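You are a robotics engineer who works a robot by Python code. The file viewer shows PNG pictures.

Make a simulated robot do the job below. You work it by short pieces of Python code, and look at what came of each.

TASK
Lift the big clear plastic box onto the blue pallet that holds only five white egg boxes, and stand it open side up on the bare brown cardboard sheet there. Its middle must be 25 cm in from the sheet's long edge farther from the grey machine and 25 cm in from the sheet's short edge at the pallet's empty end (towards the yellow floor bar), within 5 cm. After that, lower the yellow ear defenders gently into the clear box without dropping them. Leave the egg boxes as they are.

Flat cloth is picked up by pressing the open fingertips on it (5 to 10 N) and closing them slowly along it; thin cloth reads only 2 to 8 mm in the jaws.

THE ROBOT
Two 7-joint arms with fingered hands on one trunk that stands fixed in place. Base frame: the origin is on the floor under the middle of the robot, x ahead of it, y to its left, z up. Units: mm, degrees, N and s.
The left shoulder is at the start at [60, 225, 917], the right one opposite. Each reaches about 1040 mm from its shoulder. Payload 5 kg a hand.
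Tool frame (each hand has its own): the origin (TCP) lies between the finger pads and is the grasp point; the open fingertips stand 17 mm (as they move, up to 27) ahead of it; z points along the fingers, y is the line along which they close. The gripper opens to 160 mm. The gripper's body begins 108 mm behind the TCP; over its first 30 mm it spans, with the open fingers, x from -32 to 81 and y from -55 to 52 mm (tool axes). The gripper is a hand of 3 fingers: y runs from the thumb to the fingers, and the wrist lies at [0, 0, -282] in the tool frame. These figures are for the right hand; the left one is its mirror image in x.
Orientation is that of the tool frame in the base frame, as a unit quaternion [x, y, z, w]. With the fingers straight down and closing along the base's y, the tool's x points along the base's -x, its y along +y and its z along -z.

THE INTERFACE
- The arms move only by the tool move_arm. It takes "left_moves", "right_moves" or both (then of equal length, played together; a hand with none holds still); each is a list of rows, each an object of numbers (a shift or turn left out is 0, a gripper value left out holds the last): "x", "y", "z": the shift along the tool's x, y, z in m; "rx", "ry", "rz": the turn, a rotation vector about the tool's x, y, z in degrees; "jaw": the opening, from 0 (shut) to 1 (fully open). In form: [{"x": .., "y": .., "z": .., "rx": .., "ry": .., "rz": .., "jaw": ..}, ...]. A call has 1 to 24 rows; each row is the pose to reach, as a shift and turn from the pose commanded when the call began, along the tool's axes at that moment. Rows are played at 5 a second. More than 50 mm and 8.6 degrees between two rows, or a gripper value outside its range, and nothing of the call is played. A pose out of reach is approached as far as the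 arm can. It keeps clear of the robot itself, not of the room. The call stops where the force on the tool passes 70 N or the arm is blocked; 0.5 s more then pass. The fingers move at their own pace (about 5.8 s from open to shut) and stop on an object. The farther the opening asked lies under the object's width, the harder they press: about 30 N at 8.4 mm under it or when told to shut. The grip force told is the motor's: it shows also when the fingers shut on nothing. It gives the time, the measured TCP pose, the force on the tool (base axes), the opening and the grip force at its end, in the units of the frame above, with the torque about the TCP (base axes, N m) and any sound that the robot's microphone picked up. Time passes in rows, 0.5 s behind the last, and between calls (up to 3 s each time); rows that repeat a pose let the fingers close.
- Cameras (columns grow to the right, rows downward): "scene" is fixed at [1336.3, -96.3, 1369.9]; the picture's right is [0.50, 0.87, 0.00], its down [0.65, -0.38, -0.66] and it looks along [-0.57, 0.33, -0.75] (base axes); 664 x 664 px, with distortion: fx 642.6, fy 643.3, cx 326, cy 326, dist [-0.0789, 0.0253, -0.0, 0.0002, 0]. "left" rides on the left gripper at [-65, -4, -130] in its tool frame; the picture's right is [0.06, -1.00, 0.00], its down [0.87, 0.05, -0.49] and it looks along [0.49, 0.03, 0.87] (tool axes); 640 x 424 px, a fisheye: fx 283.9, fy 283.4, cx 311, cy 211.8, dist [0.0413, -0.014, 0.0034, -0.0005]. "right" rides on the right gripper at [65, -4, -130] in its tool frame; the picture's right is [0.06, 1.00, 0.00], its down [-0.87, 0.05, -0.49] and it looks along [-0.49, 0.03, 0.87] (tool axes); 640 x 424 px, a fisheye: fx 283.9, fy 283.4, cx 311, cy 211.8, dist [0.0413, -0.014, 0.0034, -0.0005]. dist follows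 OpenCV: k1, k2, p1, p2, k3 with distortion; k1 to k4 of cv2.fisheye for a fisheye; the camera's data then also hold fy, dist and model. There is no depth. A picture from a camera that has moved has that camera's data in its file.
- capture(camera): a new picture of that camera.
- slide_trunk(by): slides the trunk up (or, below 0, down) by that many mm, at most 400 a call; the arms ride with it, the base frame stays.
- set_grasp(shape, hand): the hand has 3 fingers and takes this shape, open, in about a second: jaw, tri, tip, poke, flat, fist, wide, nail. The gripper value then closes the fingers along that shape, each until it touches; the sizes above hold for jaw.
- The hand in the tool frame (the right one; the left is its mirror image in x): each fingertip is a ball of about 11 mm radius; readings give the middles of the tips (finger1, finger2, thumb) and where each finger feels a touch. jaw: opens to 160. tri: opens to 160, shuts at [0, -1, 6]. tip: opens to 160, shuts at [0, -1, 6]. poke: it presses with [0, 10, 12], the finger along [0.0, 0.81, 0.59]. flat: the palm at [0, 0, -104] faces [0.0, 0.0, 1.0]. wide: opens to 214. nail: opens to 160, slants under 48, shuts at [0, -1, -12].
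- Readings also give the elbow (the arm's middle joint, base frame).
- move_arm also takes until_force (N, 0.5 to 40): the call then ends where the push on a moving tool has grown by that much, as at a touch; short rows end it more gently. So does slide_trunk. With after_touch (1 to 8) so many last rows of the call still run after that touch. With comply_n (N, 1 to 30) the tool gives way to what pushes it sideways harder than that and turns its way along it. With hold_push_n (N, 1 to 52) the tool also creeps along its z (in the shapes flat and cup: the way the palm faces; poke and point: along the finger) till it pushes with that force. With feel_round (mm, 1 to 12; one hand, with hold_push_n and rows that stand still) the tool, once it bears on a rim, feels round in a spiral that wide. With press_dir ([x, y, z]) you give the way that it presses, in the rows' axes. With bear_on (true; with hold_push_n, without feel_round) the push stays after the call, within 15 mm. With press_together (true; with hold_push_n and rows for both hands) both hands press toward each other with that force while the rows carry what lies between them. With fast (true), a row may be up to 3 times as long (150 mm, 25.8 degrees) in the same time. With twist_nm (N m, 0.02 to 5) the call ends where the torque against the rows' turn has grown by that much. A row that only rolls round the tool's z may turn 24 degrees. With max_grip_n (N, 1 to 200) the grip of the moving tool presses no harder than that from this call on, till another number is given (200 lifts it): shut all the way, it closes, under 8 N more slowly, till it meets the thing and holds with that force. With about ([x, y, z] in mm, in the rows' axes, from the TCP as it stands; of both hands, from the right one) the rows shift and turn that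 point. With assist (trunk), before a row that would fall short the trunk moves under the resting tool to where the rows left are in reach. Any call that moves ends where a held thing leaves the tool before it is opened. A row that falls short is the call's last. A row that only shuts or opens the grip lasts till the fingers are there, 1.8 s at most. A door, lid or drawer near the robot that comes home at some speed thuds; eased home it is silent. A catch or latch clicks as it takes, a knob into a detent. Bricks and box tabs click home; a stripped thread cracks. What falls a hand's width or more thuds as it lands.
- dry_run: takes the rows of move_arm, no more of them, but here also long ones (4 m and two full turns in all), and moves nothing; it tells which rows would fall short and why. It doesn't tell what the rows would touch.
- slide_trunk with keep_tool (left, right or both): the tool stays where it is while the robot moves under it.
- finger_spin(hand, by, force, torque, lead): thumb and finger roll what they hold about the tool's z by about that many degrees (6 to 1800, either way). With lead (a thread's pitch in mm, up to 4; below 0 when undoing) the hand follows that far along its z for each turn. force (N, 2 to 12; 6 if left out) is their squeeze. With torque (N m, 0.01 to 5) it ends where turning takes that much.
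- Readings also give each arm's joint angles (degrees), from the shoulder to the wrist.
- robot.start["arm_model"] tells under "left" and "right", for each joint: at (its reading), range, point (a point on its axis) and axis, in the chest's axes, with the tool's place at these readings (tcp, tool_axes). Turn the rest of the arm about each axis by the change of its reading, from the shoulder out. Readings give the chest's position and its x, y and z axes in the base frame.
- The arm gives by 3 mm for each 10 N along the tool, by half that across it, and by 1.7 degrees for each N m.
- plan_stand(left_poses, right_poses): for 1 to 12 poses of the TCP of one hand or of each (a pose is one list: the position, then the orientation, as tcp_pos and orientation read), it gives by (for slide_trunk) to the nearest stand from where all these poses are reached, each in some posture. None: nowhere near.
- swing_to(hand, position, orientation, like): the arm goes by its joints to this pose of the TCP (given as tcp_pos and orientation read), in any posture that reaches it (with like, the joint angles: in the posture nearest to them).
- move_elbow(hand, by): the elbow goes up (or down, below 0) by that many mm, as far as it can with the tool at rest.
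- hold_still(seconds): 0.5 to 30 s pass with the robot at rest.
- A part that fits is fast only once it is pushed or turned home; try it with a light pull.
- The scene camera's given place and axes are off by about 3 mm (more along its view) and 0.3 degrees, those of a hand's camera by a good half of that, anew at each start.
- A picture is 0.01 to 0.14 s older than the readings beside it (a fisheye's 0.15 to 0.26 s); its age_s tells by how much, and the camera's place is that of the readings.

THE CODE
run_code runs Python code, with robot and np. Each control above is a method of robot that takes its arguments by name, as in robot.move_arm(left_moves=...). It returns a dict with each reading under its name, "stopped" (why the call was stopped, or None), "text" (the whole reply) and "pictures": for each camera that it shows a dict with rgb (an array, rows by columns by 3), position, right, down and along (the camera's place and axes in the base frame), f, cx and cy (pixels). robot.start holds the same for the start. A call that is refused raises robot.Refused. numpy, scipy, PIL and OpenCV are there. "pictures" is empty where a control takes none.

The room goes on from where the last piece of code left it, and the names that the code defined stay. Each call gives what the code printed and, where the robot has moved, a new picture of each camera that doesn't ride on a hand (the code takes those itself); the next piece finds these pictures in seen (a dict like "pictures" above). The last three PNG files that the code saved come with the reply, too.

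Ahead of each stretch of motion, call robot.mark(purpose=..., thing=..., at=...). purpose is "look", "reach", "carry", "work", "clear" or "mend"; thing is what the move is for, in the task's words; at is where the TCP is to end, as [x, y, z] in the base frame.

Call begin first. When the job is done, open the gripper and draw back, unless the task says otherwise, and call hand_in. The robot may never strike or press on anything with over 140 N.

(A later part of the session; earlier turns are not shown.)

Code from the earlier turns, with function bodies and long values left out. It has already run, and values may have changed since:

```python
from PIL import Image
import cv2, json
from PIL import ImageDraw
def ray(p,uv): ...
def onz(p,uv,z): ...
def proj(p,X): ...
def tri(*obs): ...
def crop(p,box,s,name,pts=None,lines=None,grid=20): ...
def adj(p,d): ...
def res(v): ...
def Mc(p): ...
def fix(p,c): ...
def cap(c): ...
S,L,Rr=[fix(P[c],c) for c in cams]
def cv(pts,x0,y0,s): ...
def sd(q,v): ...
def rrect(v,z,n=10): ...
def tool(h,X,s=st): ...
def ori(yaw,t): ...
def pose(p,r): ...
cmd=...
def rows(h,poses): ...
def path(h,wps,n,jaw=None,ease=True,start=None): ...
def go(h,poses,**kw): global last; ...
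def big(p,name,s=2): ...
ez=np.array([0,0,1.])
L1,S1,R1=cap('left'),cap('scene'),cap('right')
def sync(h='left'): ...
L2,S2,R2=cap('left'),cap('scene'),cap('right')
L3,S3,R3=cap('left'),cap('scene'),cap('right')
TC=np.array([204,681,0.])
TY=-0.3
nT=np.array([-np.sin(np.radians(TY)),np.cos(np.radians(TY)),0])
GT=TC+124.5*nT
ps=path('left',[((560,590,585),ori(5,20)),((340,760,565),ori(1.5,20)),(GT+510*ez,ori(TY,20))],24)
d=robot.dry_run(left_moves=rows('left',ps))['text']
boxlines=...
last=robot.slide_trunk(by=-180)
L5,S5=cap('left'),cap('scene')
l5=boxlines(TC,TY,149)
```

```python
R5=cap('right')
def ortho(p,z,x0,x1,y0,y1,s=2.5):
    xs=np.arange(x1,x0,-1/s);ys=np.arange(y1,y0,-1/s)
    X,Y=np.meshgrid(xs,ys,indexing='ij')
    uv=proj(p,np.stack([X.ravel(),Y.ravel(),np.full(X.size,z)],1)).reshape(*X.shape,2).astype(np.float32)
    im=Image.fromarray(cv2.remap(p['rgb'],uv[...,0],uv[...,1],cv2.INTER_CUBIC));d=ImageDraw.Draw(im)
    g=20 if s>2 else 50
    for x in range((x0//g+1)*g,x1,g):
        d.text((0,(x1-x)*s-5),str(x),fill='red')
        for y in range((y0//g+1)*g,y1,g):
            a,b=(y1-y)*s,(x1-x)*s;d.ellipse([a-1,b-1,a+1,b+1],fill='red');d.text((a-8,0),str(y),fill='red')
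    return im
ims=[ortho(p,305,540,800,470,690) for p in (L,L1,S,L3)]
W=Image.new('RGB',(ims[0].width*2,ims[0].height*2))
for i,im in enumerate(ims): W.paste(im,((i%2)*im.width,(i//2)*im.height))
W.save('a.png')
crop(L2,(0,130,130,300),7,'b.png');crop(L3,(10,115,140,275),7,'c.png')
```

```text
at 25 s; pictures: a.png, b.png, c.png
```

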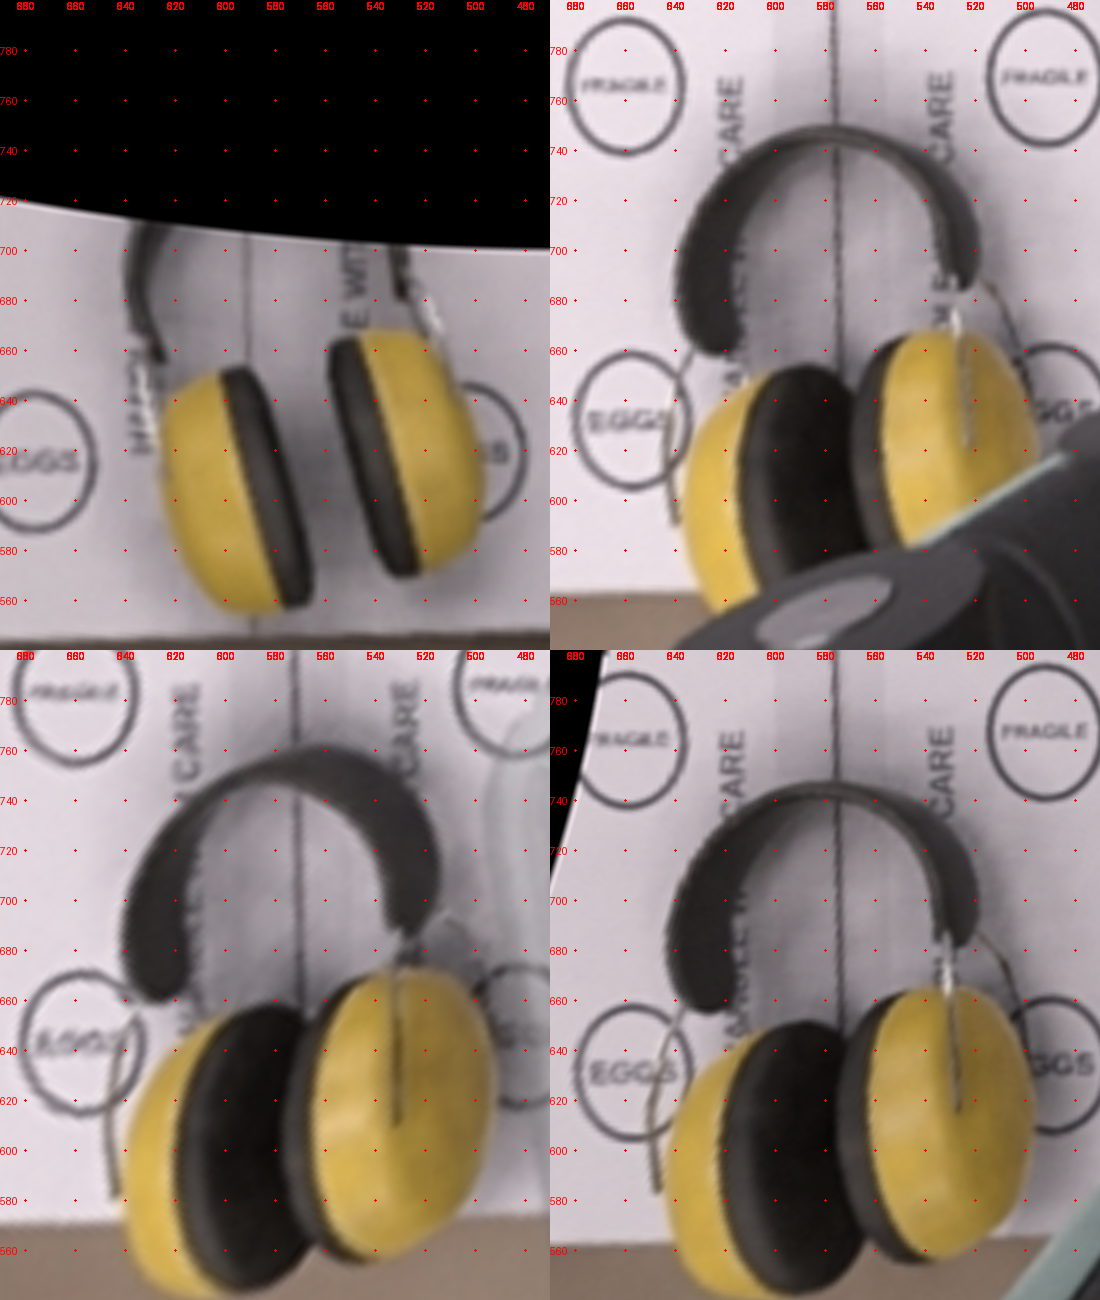

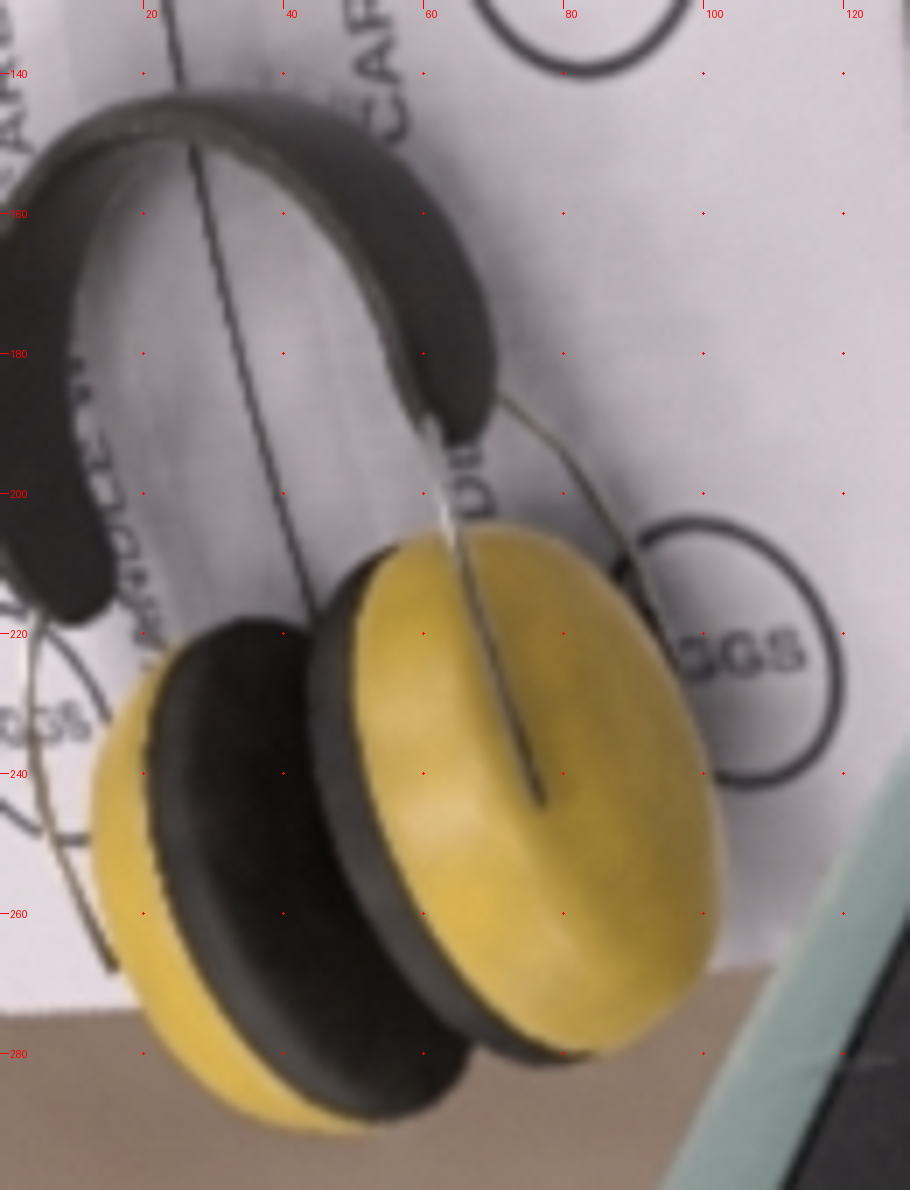

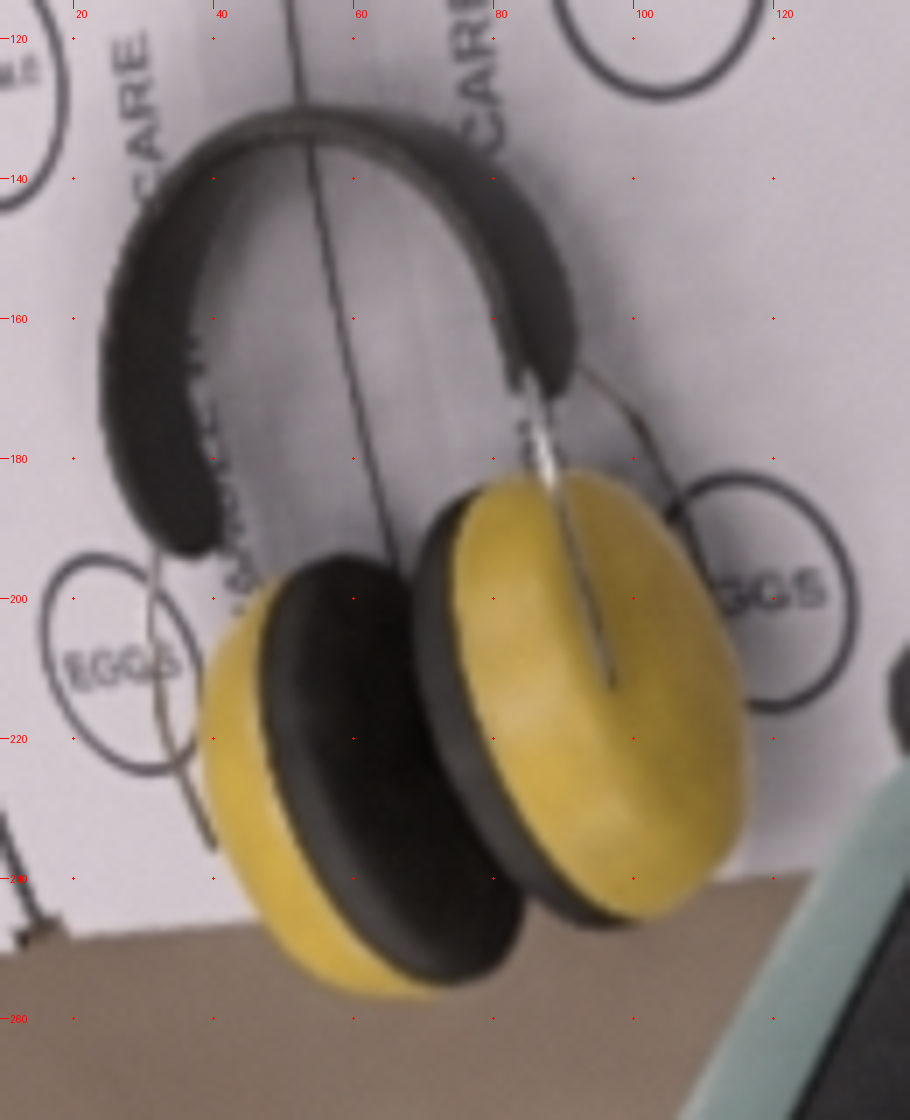

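```python
print(tri((L2,(76.8,244.5)),(L3,(97.1,212.8)),(S,(409.75,318.75))),tri((L2,(15.5,268)),(L3,(40,235.9)),(S,(442.75,292.25))))
p0,r0=cmd['left']
up=GT+8*nT+440*ez
robot.mark(purpose='clear',thing='big clear plastic box',at=[float(v) for v in up])
ps=[(p0,r0,0.42)]*2+path('left',[(up,ori(TY,14))],9,jaw=0.42)
go('left',ps)
if last['stopped'] is None and abs(last['left_force'][2])<3:
    EC=np.array([612.5,561,0]);EY=14.5
    aE=np.array([np.cos(np.radians(EY)),np.sin(np.radians(EY)),0])
    robot.mark(purpose='reach',thing='yellow ear defenders',at=[616,562,308])
    go('left',path('left',[((400,700,465),ori(7,6)),(EC+4*aE+420*ez,ori(EY,0))],18,jaw=1.0))
L6,S6,R6=cap('left'),cap('scene'),cap('right');s_6=last
big(L6,'a.png');crop(S6,(220,60,520,380),4,'b.png',lines=boxlines(TC,TY,144),grid=0);ortho(L6,307,540,800,470,690,4).save('c.png')
```

```text
(array([627.5, 515.5, 331.7]), [0.9, 0.4, 0.9]) (array([598.5, 626.9, 332. ]), [1.2, 0.6, 1.8])
t: 30.4
left_tcp_pos: [205.0, 811.6, 438.2]
left_orientation: [0.001, 0.993, -0.12, 0.001]
left_force: [-0.1, 0.8, -0.1]
left_ft_torque: [-0.03, -0.04, 0.0]
left_gripper_width: 66.1
left_grasp_force: 0.1
left_shape: jaw
left_fingertips: [[-15.1, 43.6, 5.8], [15.3, 44.3, 5.8], [0.1, -45.6, 4.3]]
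left_joint angles: [72.2, 41.2, -8.8, 67.8, -16.6, 77.0, -12.1]
left_elbow: [143.5, 583.1, 901.8]
left joints allow a turn about the tool's z of: [180.0, -260.0]
trunk travel left (down, up): [-126.0, 464.0]
chest position: [0.8, -0.2, 735.7]
t: 34.4
left_tcp_pos: [617.0, 561.4, 417.8]
left_orientation: [-0.13, 0.992, 0.003, 0.002]
left_force: [0.4, -0.6, 0.4]
left_ft_torque: [-0.01, 0.0, 0.02]
left_gripper_width: 159.8
left_grasp_force: 0.0
left_shape: jaw
left_fingertips: [[-15.1, 91.6, 7.0], [14.6, 91.1, 6.7], [0.3, -92.2, 5.3]]
left_joint angles: [19.8, 49.9, -19.0, 73.8, -18.6, 55.0, 61.9]
left_elbow: [366.2, 421.1, 914.1]
left joints allow a turn about the tool's z of: [250.0, -170.0]
trunk travel left (down, up): [-126.0, 464.0]
chest position: [0.9, -0.2, 735.7]
at 34 s; pictures: scene, a.png, b.png, c.png
```

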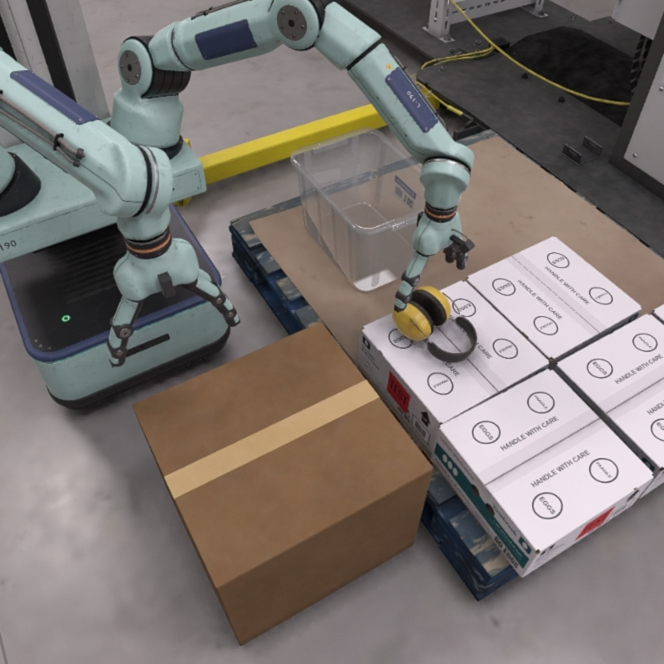

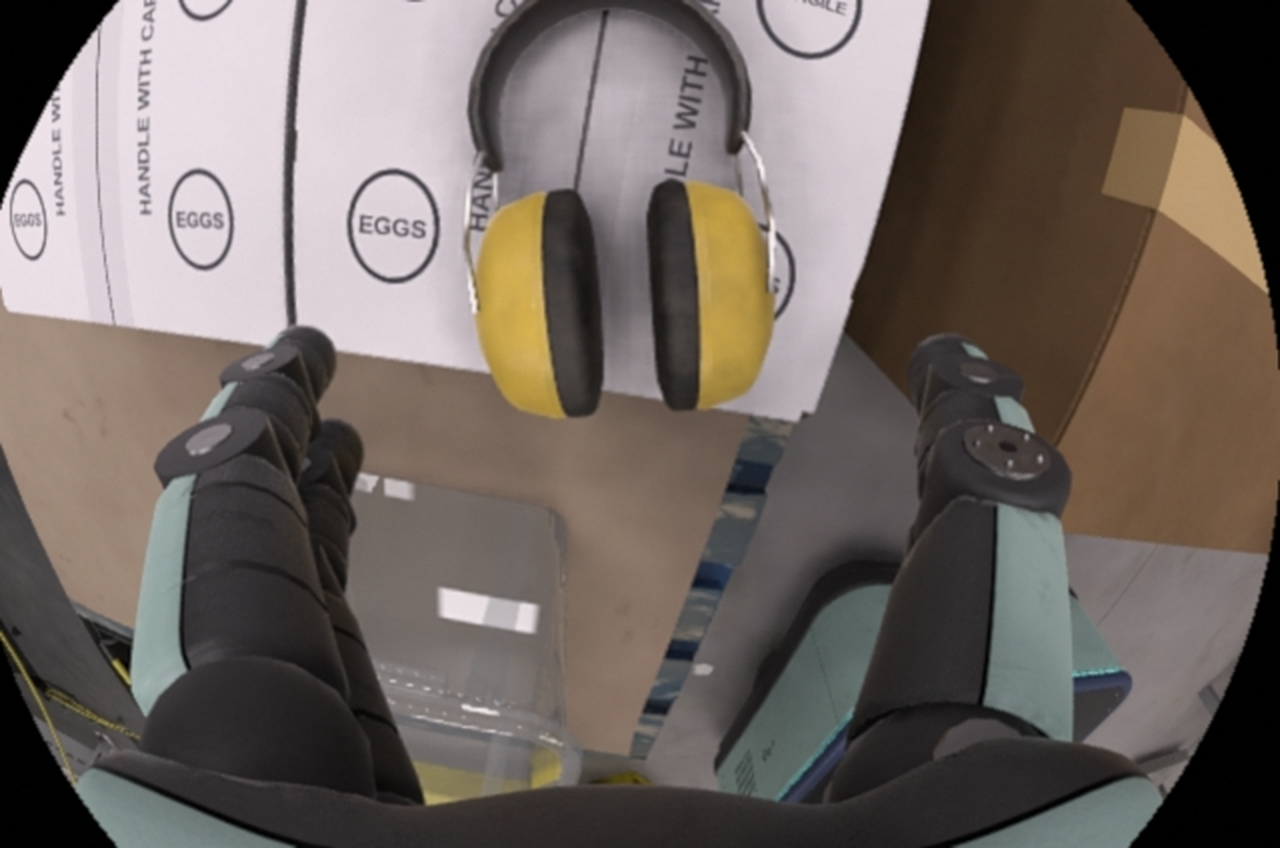

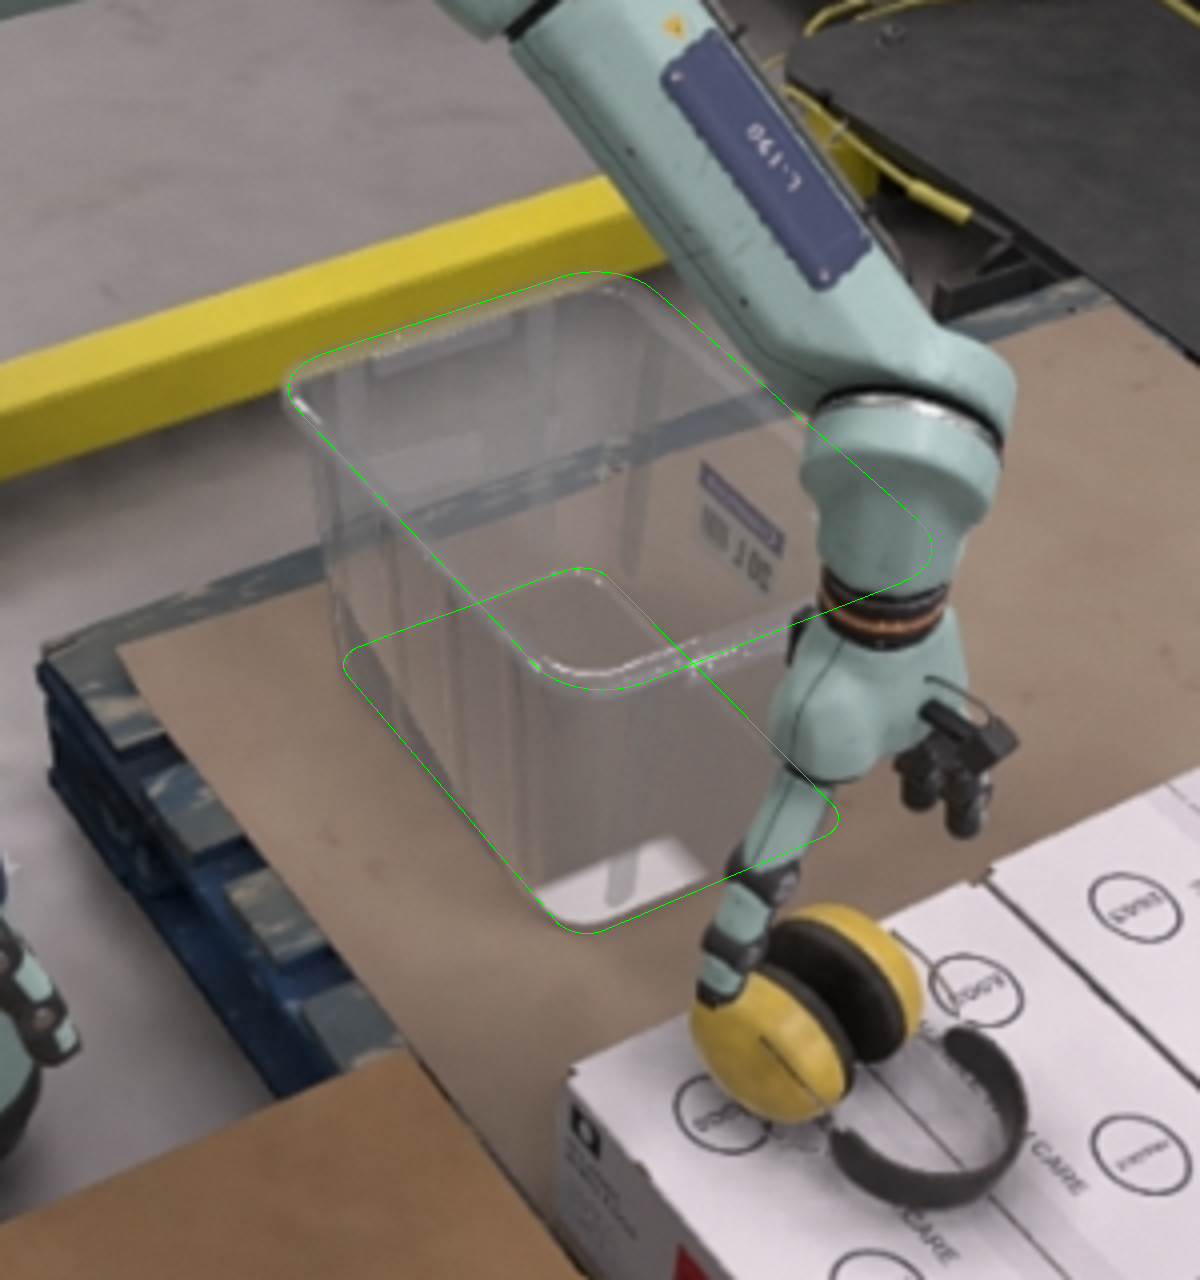

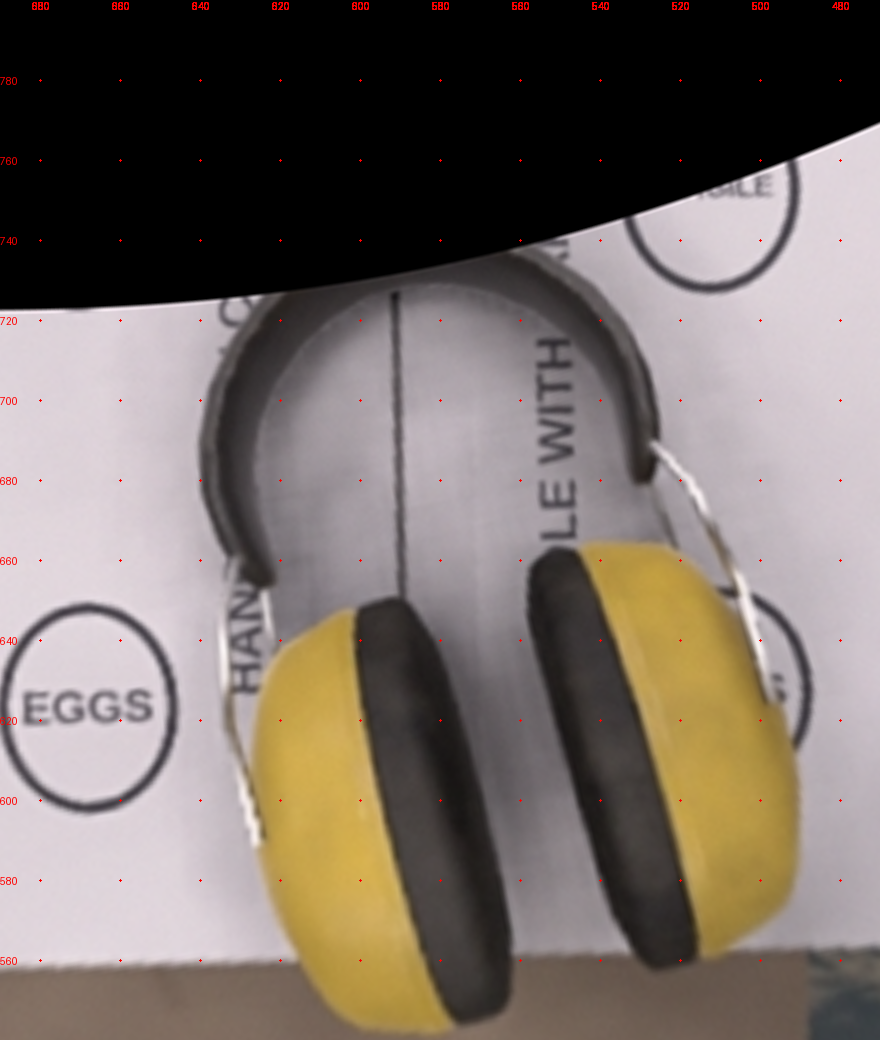

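```python
print('egg top',tri((L6,(196.3,112.3)),(L3,(26.7,209.5)),(L,(247.9,46.5))))
GE=np.array([616.5,561.5,307])
ps=path('left',[(GE,ori(EY,0))],10,jaw=1.0)+[(GE,ori(EY,0),0.6)]*3
go('left',ps,max_grip_n=16)
L7,S7=cap('left'),cap('scene');s_7=last
big(L7,'a.png');crop(S7,(350,200,520,380),6,'b.png',grid=0)
```

```text
egg top (array([617.4, 681.7, 272.9]), [1.6, 0.5, 1.2])
t: 38.5
left_tcp_pos: [616.5, 561.1, 305.2]
left_orientation: [-0.129, 0.992, 0.003, 0.002]
left_force: [-0.1, -1.0, -0.8]
left_mean force: [0.33, -0.3, 0.45]
left_ft_torque: [-0.02, 0.01, 0.0]
left_gripper_width: 119.3
left_grasp_force: 15.7
left_shape: jaw
left_fingertips: [[-14.7, 68.7, 5.2], [14.8, 69.6, 7.6], [-0.2, -73.5, 4.9]]
left_touch: [[-12.6, 61.3, 2.7], [14.6, 61.4, 6.9], [-0.4, -64.1, 4.5]]
left_joint angles: [24.0, 61.4, -17.7, 69.0, -14.8, 46.3, 63.5]
left_elbow: [393.9, 432.7, 830.2]
left joints allow a turn about the tool's z of: [260.0, -160.0]
trunk travel left (down, up): [-126.0, 464.0]
chest position: [0.8, -0.2, 735.7]
at 39 s; pictures: scene, a.png, b.png
```

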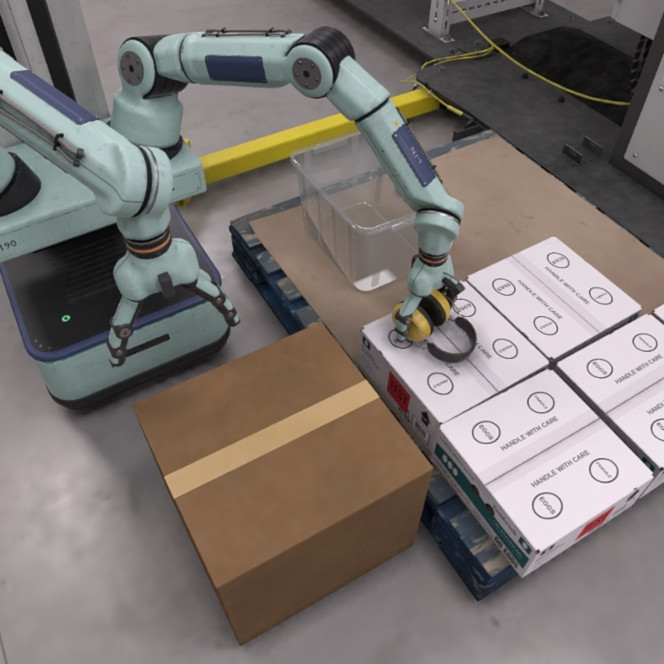

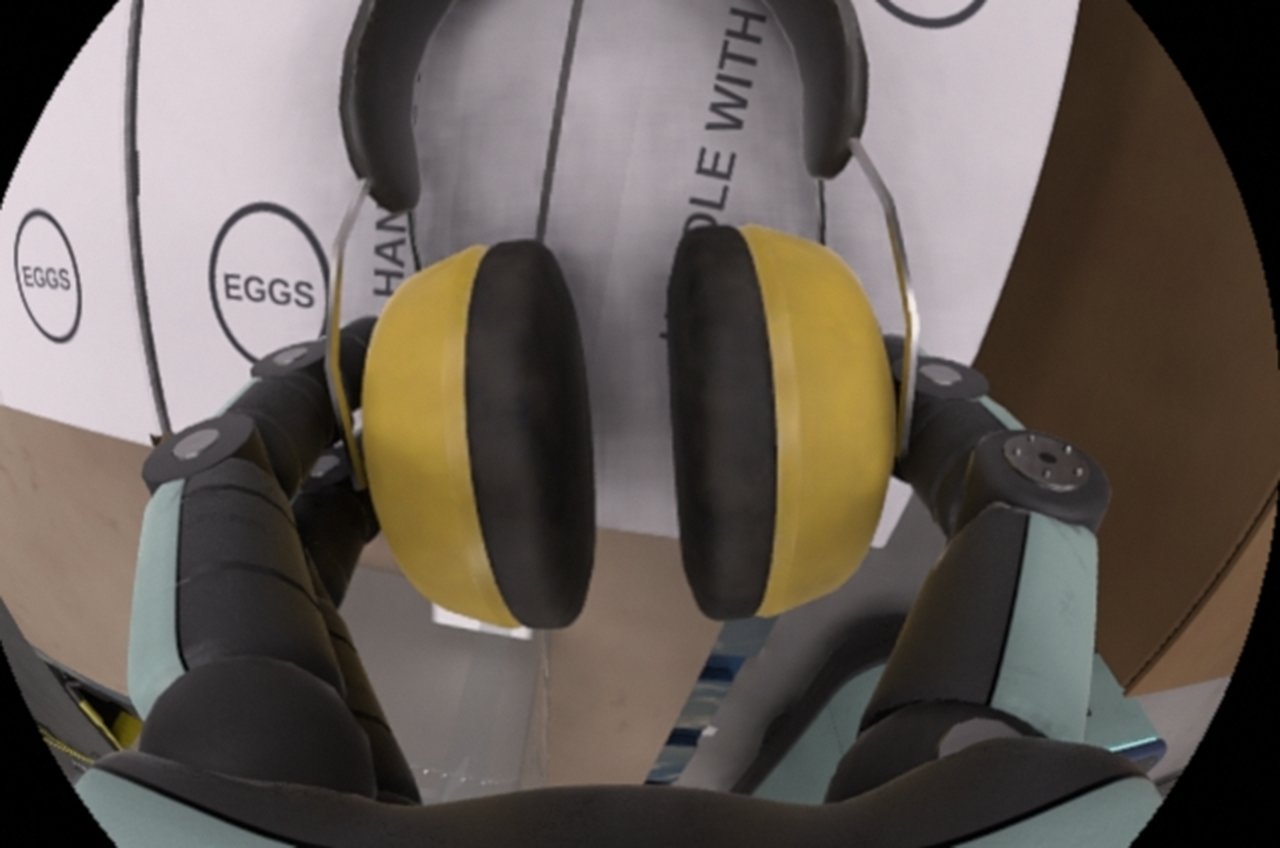

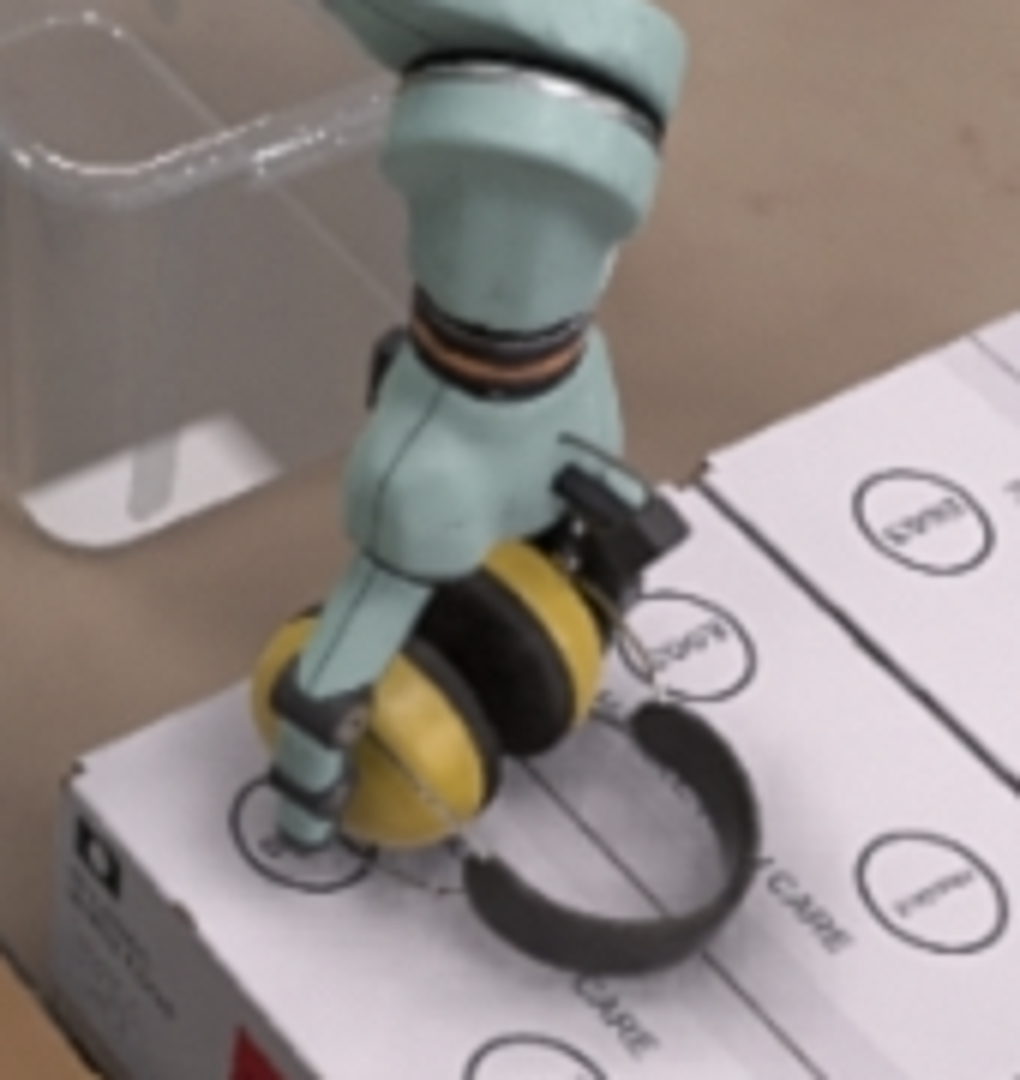

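```python
robot.mark(purpose='carry',thing='yellow ear defenders',at=[175,679,185])
go('left',path('left',[(GE+50*ez,ori(EY,0)),((570,578,465),ori(12,0))],11))
L8,S8=cap('left'),cap('scene');s_8=last
big(L8,'a.png');crop(S8,(330,150,520,350),5,'b.png',grid=0)
```

```text
t: 41.2
left_tcp_pos: [570.0, 575.6, 463.3]
left_orientation: [-0.104, 0.995, 0.004, 0.001]
left_force: [0.2, -0.5, -2.4]
left_ft_torque: [0.0, 0.05, 0.01]
left_gripper_width: 118.8
left_grasp_force: 16.0
left_shape: jaw
left_fingertips: [[-14.7, 68.7, 5.2], [14.8, 69.6, 7.6], [-0.2, -73.5, 4.9]]
left_touch: [[-13.7, 61.5, 2.7], [15.0, 62.5, 7.0], [0.4, -63.7, 3.9]]
left_joint angles: [20.5, 41.0, -19.2, 83.1, -20.2, 53.5, 57.7]
left_elbow: [325.3, 426.6, 962.6]
left joints allow a turn about the tool's z of: [250.0, -210.0]
trunk travel left (down, up): [-126.0, 464.0]
chest position: [0.5, -0.1, 738.8]
at 41 s; pictures: scene, a.png, b.png
```

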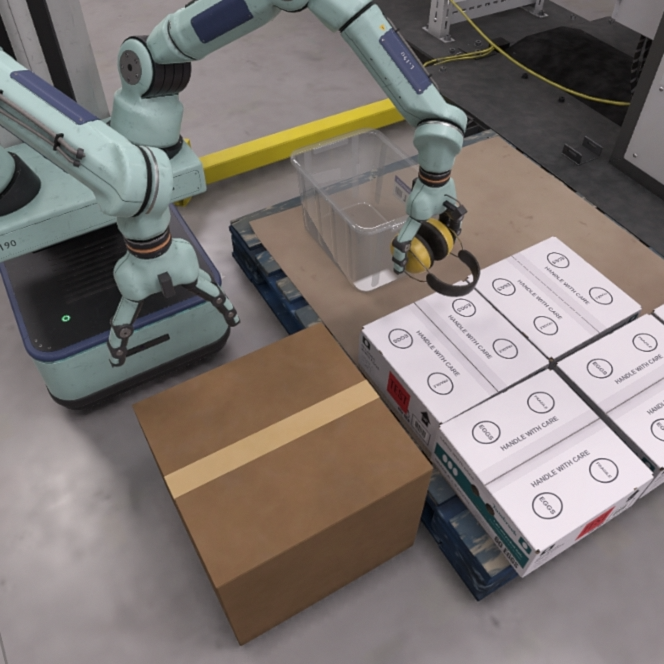

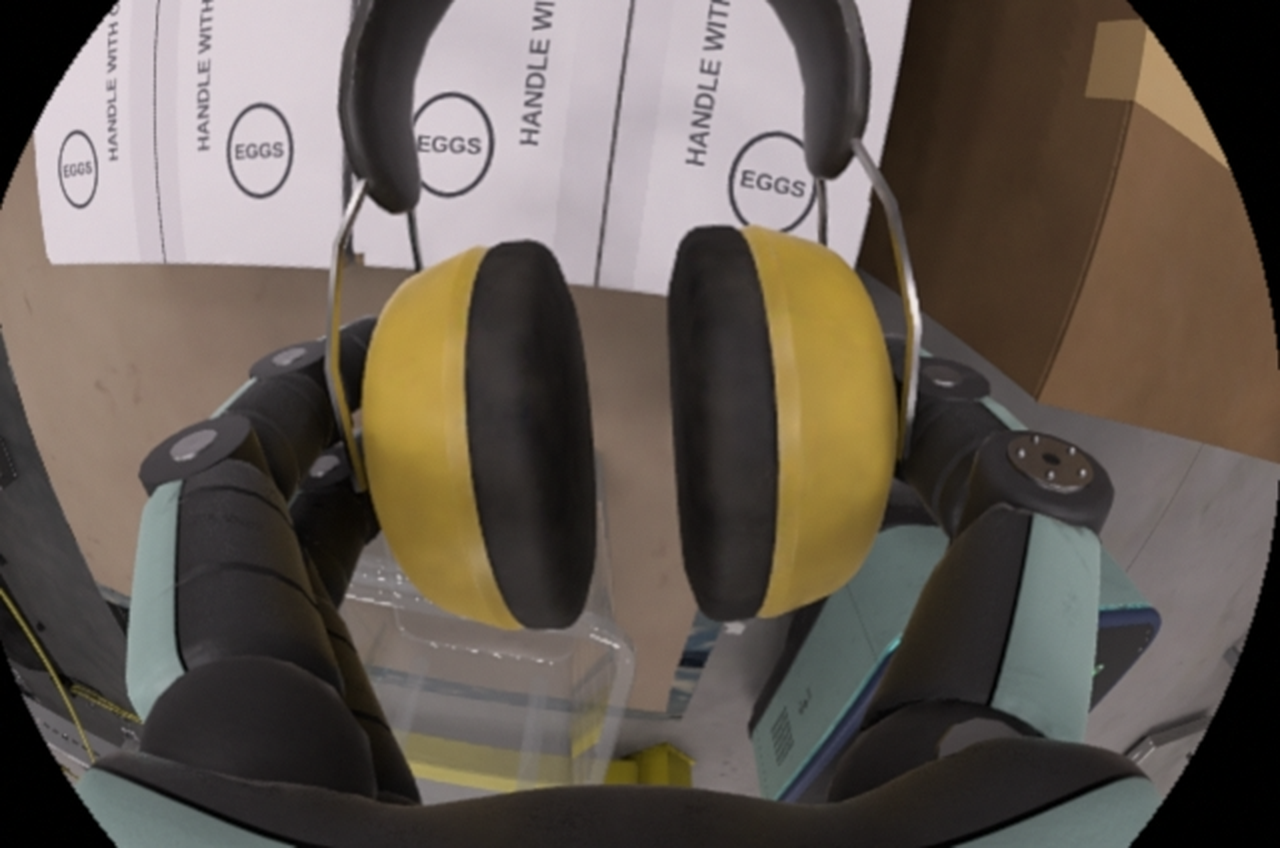

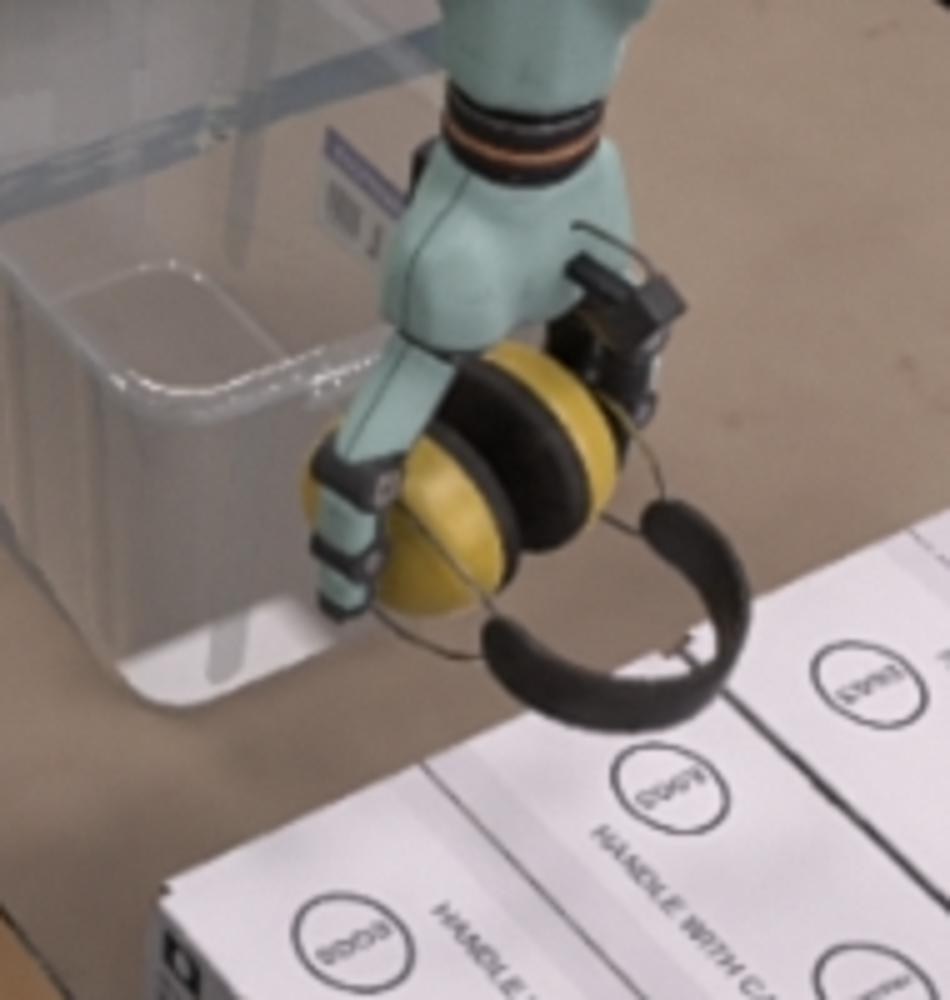

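```python
ps=path('left',[((260,672,466),ori(2,0)),((175,680,435),ori(0,0))],17)
d=robot.dry_run(left_moves=rows('left',ps+[((175,680,300),ori(0,0)),((175,680,175),ori(0,0))]))['text'];print(d)
if d.startswith('every'):
    go('left',ps)
    L9,S9,R9=cap('left'),cap('scene'),cap('right');s_9=last
    l9=boxlines((203,678),TY,144)
    crop(L9,(0,0,640,424),2,'a.png',lines=l9,grid=0);crop(S9,(220,40,520,330),4,'b.png',lines=l9,grid=0)
```

```text
every row is in reach
left fingertips at the last pose, as now bent (base frame): [[191.0, 748.0, 168.0], [161.0, 750.0, 166.0], [176.0, 607.0, 167.0]]
t: 45.0
left_tcp_pos: [174.0, 678.8, 431.3]
left_orientation: [-0.002, 1.0, 0.002, 0.002]
left_force: [0.9, 0.0, -2.0]
left_ft_torque: [-0.02, 0.01, 0.02]
left_gripper_width: 118.7
left_grasp_force: 16.0
left_shape: jaw
left_fingertips: [[-14.7, 68.7, 5.2], [14.8, 69.6, 7.6], [-0.2, -73.5, 4.9]]
left_touch: [[-13.2, 61.3, 2.7], [14.2, 61.6, 7.2], [0.0, -64.1, 4.2]]
left_joint angles: [65.1, 20.7, -12.4, 116.3, -7.7, 27.3, 7.9]
left_elbow: [126.8, 501.7, 1023.0]
left joints allow a turn about the tool's z of: [220.0, -290.0]
trunk travel left (down, up): [-126.0, 464.0]
chest position: [1.6, 0.6, 736.6]
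at 45 s; pictures: scene, a.png, b.png
```

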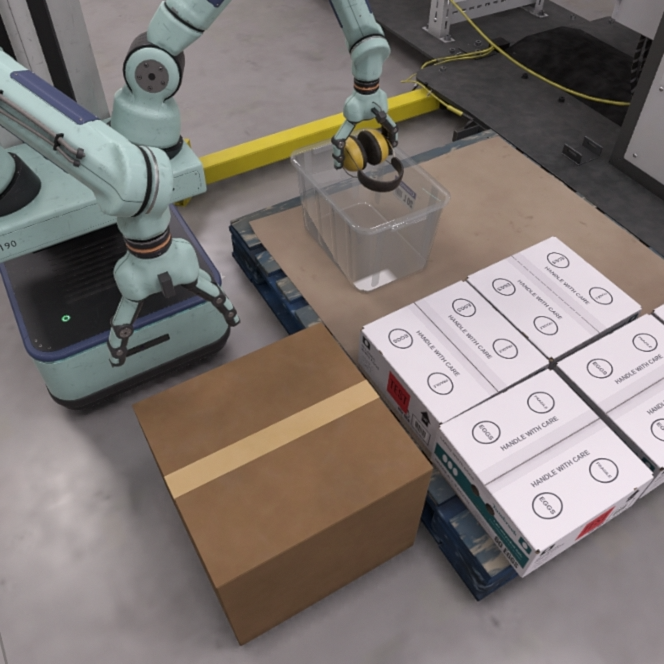

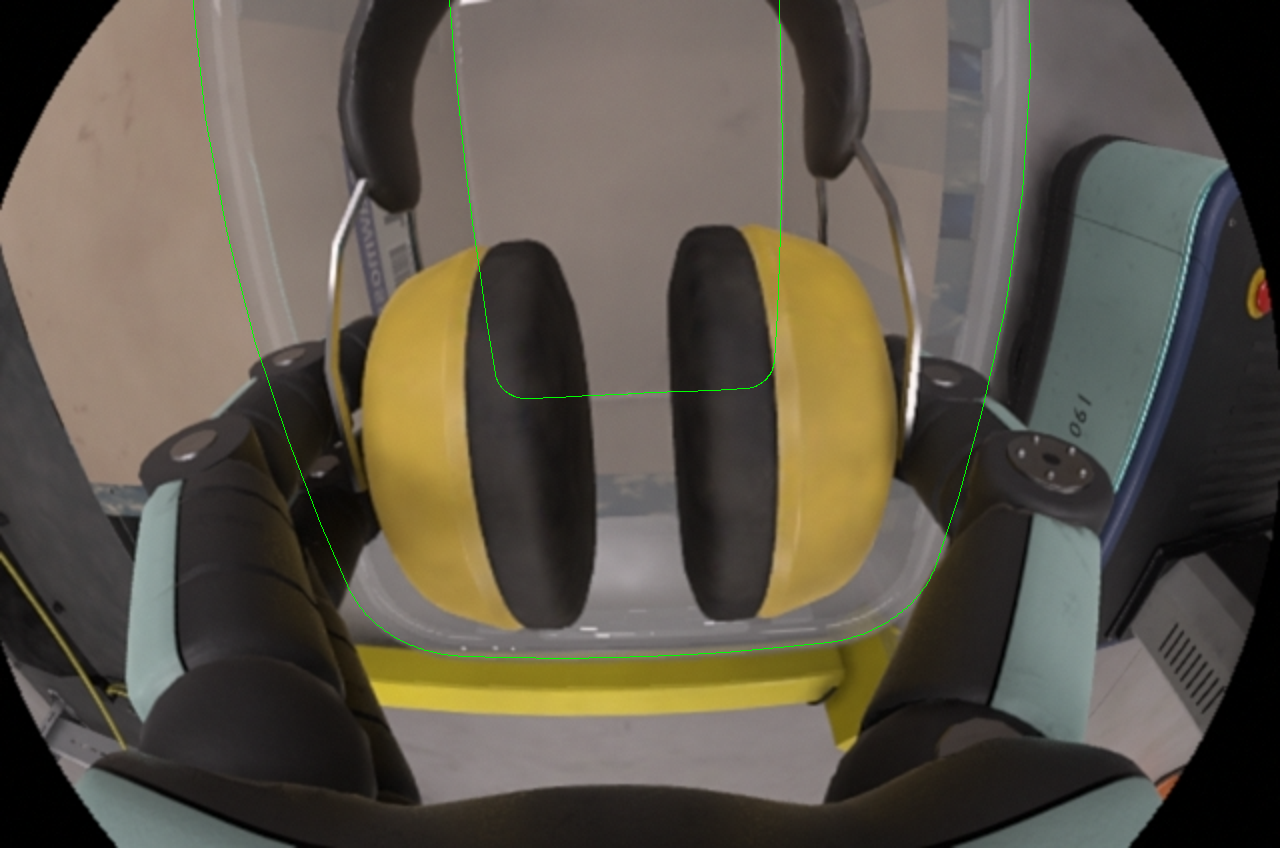

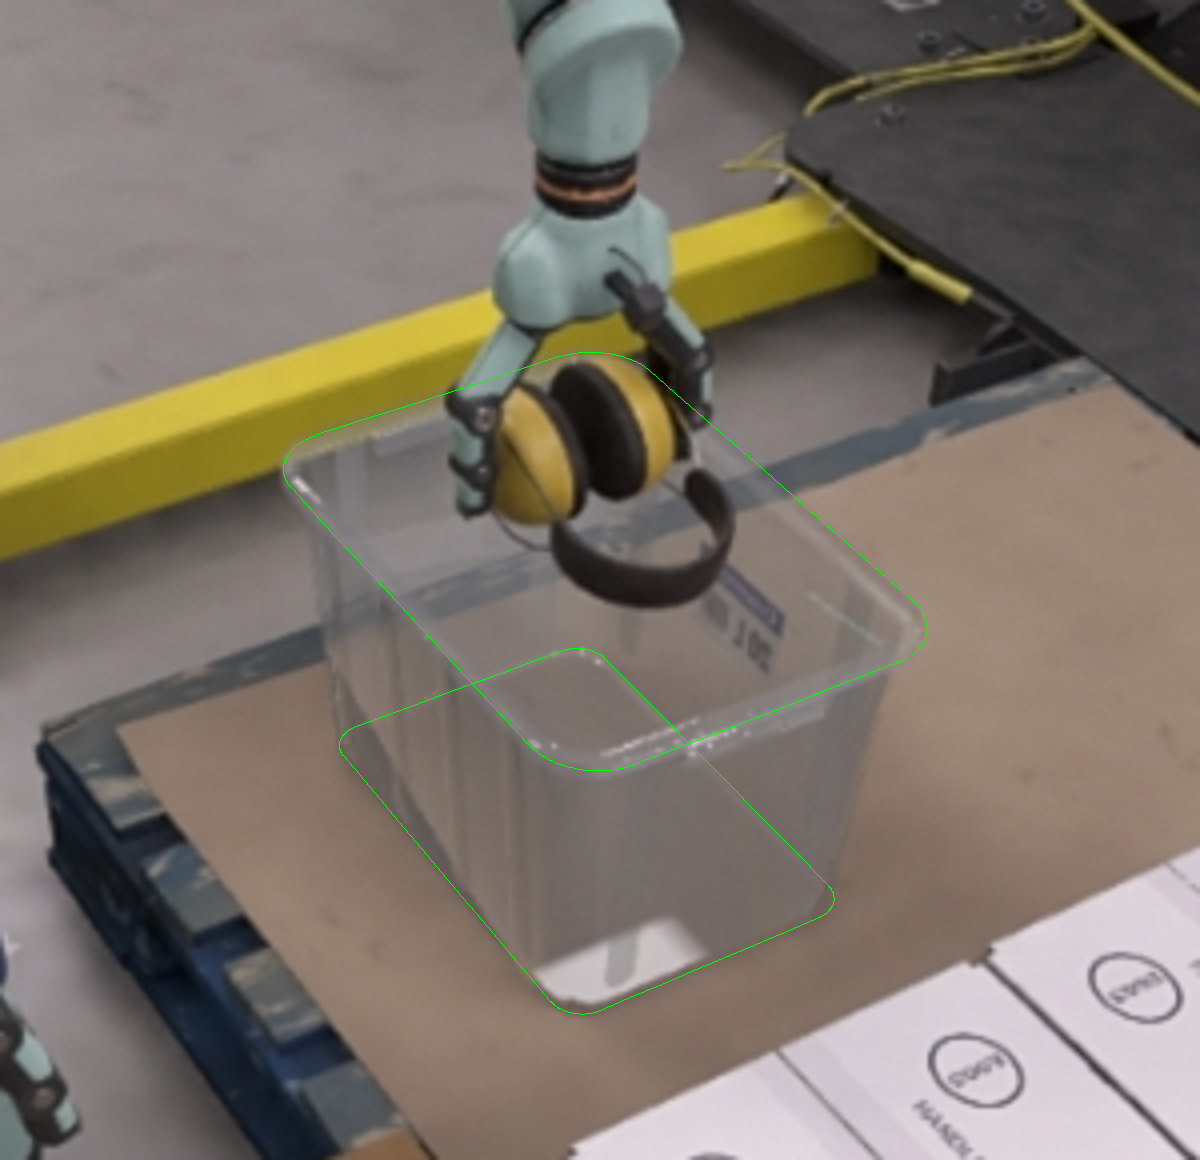

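```python
sync()
go('left',path('left',[((174,678,204),ori(0,0))],13))
if last['stopped'] is None:
    go('left',[(np.array([174,678,z]),ori(0,0)) for z in [200,196,193]+list(np.arange(190,170,-1.5))],until_force=4)
L10,S10=cap('left'),cap('scene');s_10=last
crop(L10,(0,0,640,424),2,'a.png',lines=l9,grid=0);crop(S10,(220,40,520,330),4,'b.png',grid=0)
```

```text
t: 48.0
left_tcp_pos: [174.5, 677.4, 206.2]
left_orientation: [0.003, 1.0, 0.002, 0.0]
left_force: [-0.2, 0.4, -1.7]
left_ft_torque: [0.03, -0.02, 0.01]
left_gripper_width: 118.7
left_grasp_force: 16.1
left_shape: jaw
left_fingertips: [[-14.7, 68.7, 5.2], [14.8, 69.6, 7.6], [-0.2, -73.5, 4.9]]
left_touch: [[-13.2, 60.9, 2.5], [14.7, 61.4, 6.9], [0.0, -64.2, 3.8]]
left_joint angles: [72.5, 51.1, -6.5, 103.7, 1.2, 6.6, 9.5]
left_elbow: [155.2, 602.4, 834.5]
left joints allow a turn about the tool's z of: [240.0, -240.0]
trunk travel left (down, up): [-126.0, 464.0]
chest position: [1.6, 0.6, 736.6]
t: 51.2
left_tcp_pos: [174.7, 678.0, 182.2]
left_orientation: [0.003, 1.0, 0.002, 0.0]
left_force: [-0.1, 0.2, -2.0]
left_ft_torque: [-0.03, -0.03, 0.0]
left_gripper_width: 117.5
left_grasp_force: 16.0
left_shape: jaw
left_fingertips: [[-14.7, 68.7, 5.2], [14.5, 69.1, 5.4], [0.2, -73.9, 4.3]]
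left_touch: [[-12.8, 61.5, 3.1], [14.9, 61.8, 5.7], [-0.6, -64.8, -22.4]]
left_joint angles: [73.1, 54.4, -6.1, 101.1, 1.5, 5.6, 9.7]
left_elbow: [158.9, 607.1, 811.0]
left joints allow a turn about the tool's z of: [250.0, -240.0]
trunk travel left (down, up): [-125.0, 465.0]
chest position: [1.6, 0.6, 736.6]
stopped in row 14 (left hand): the force on the tool changed by as much as was asked; the commanded pose now lies on the row's line, as far along as the tool got
at 51 s; pictures: scene, a.png, b.png
```

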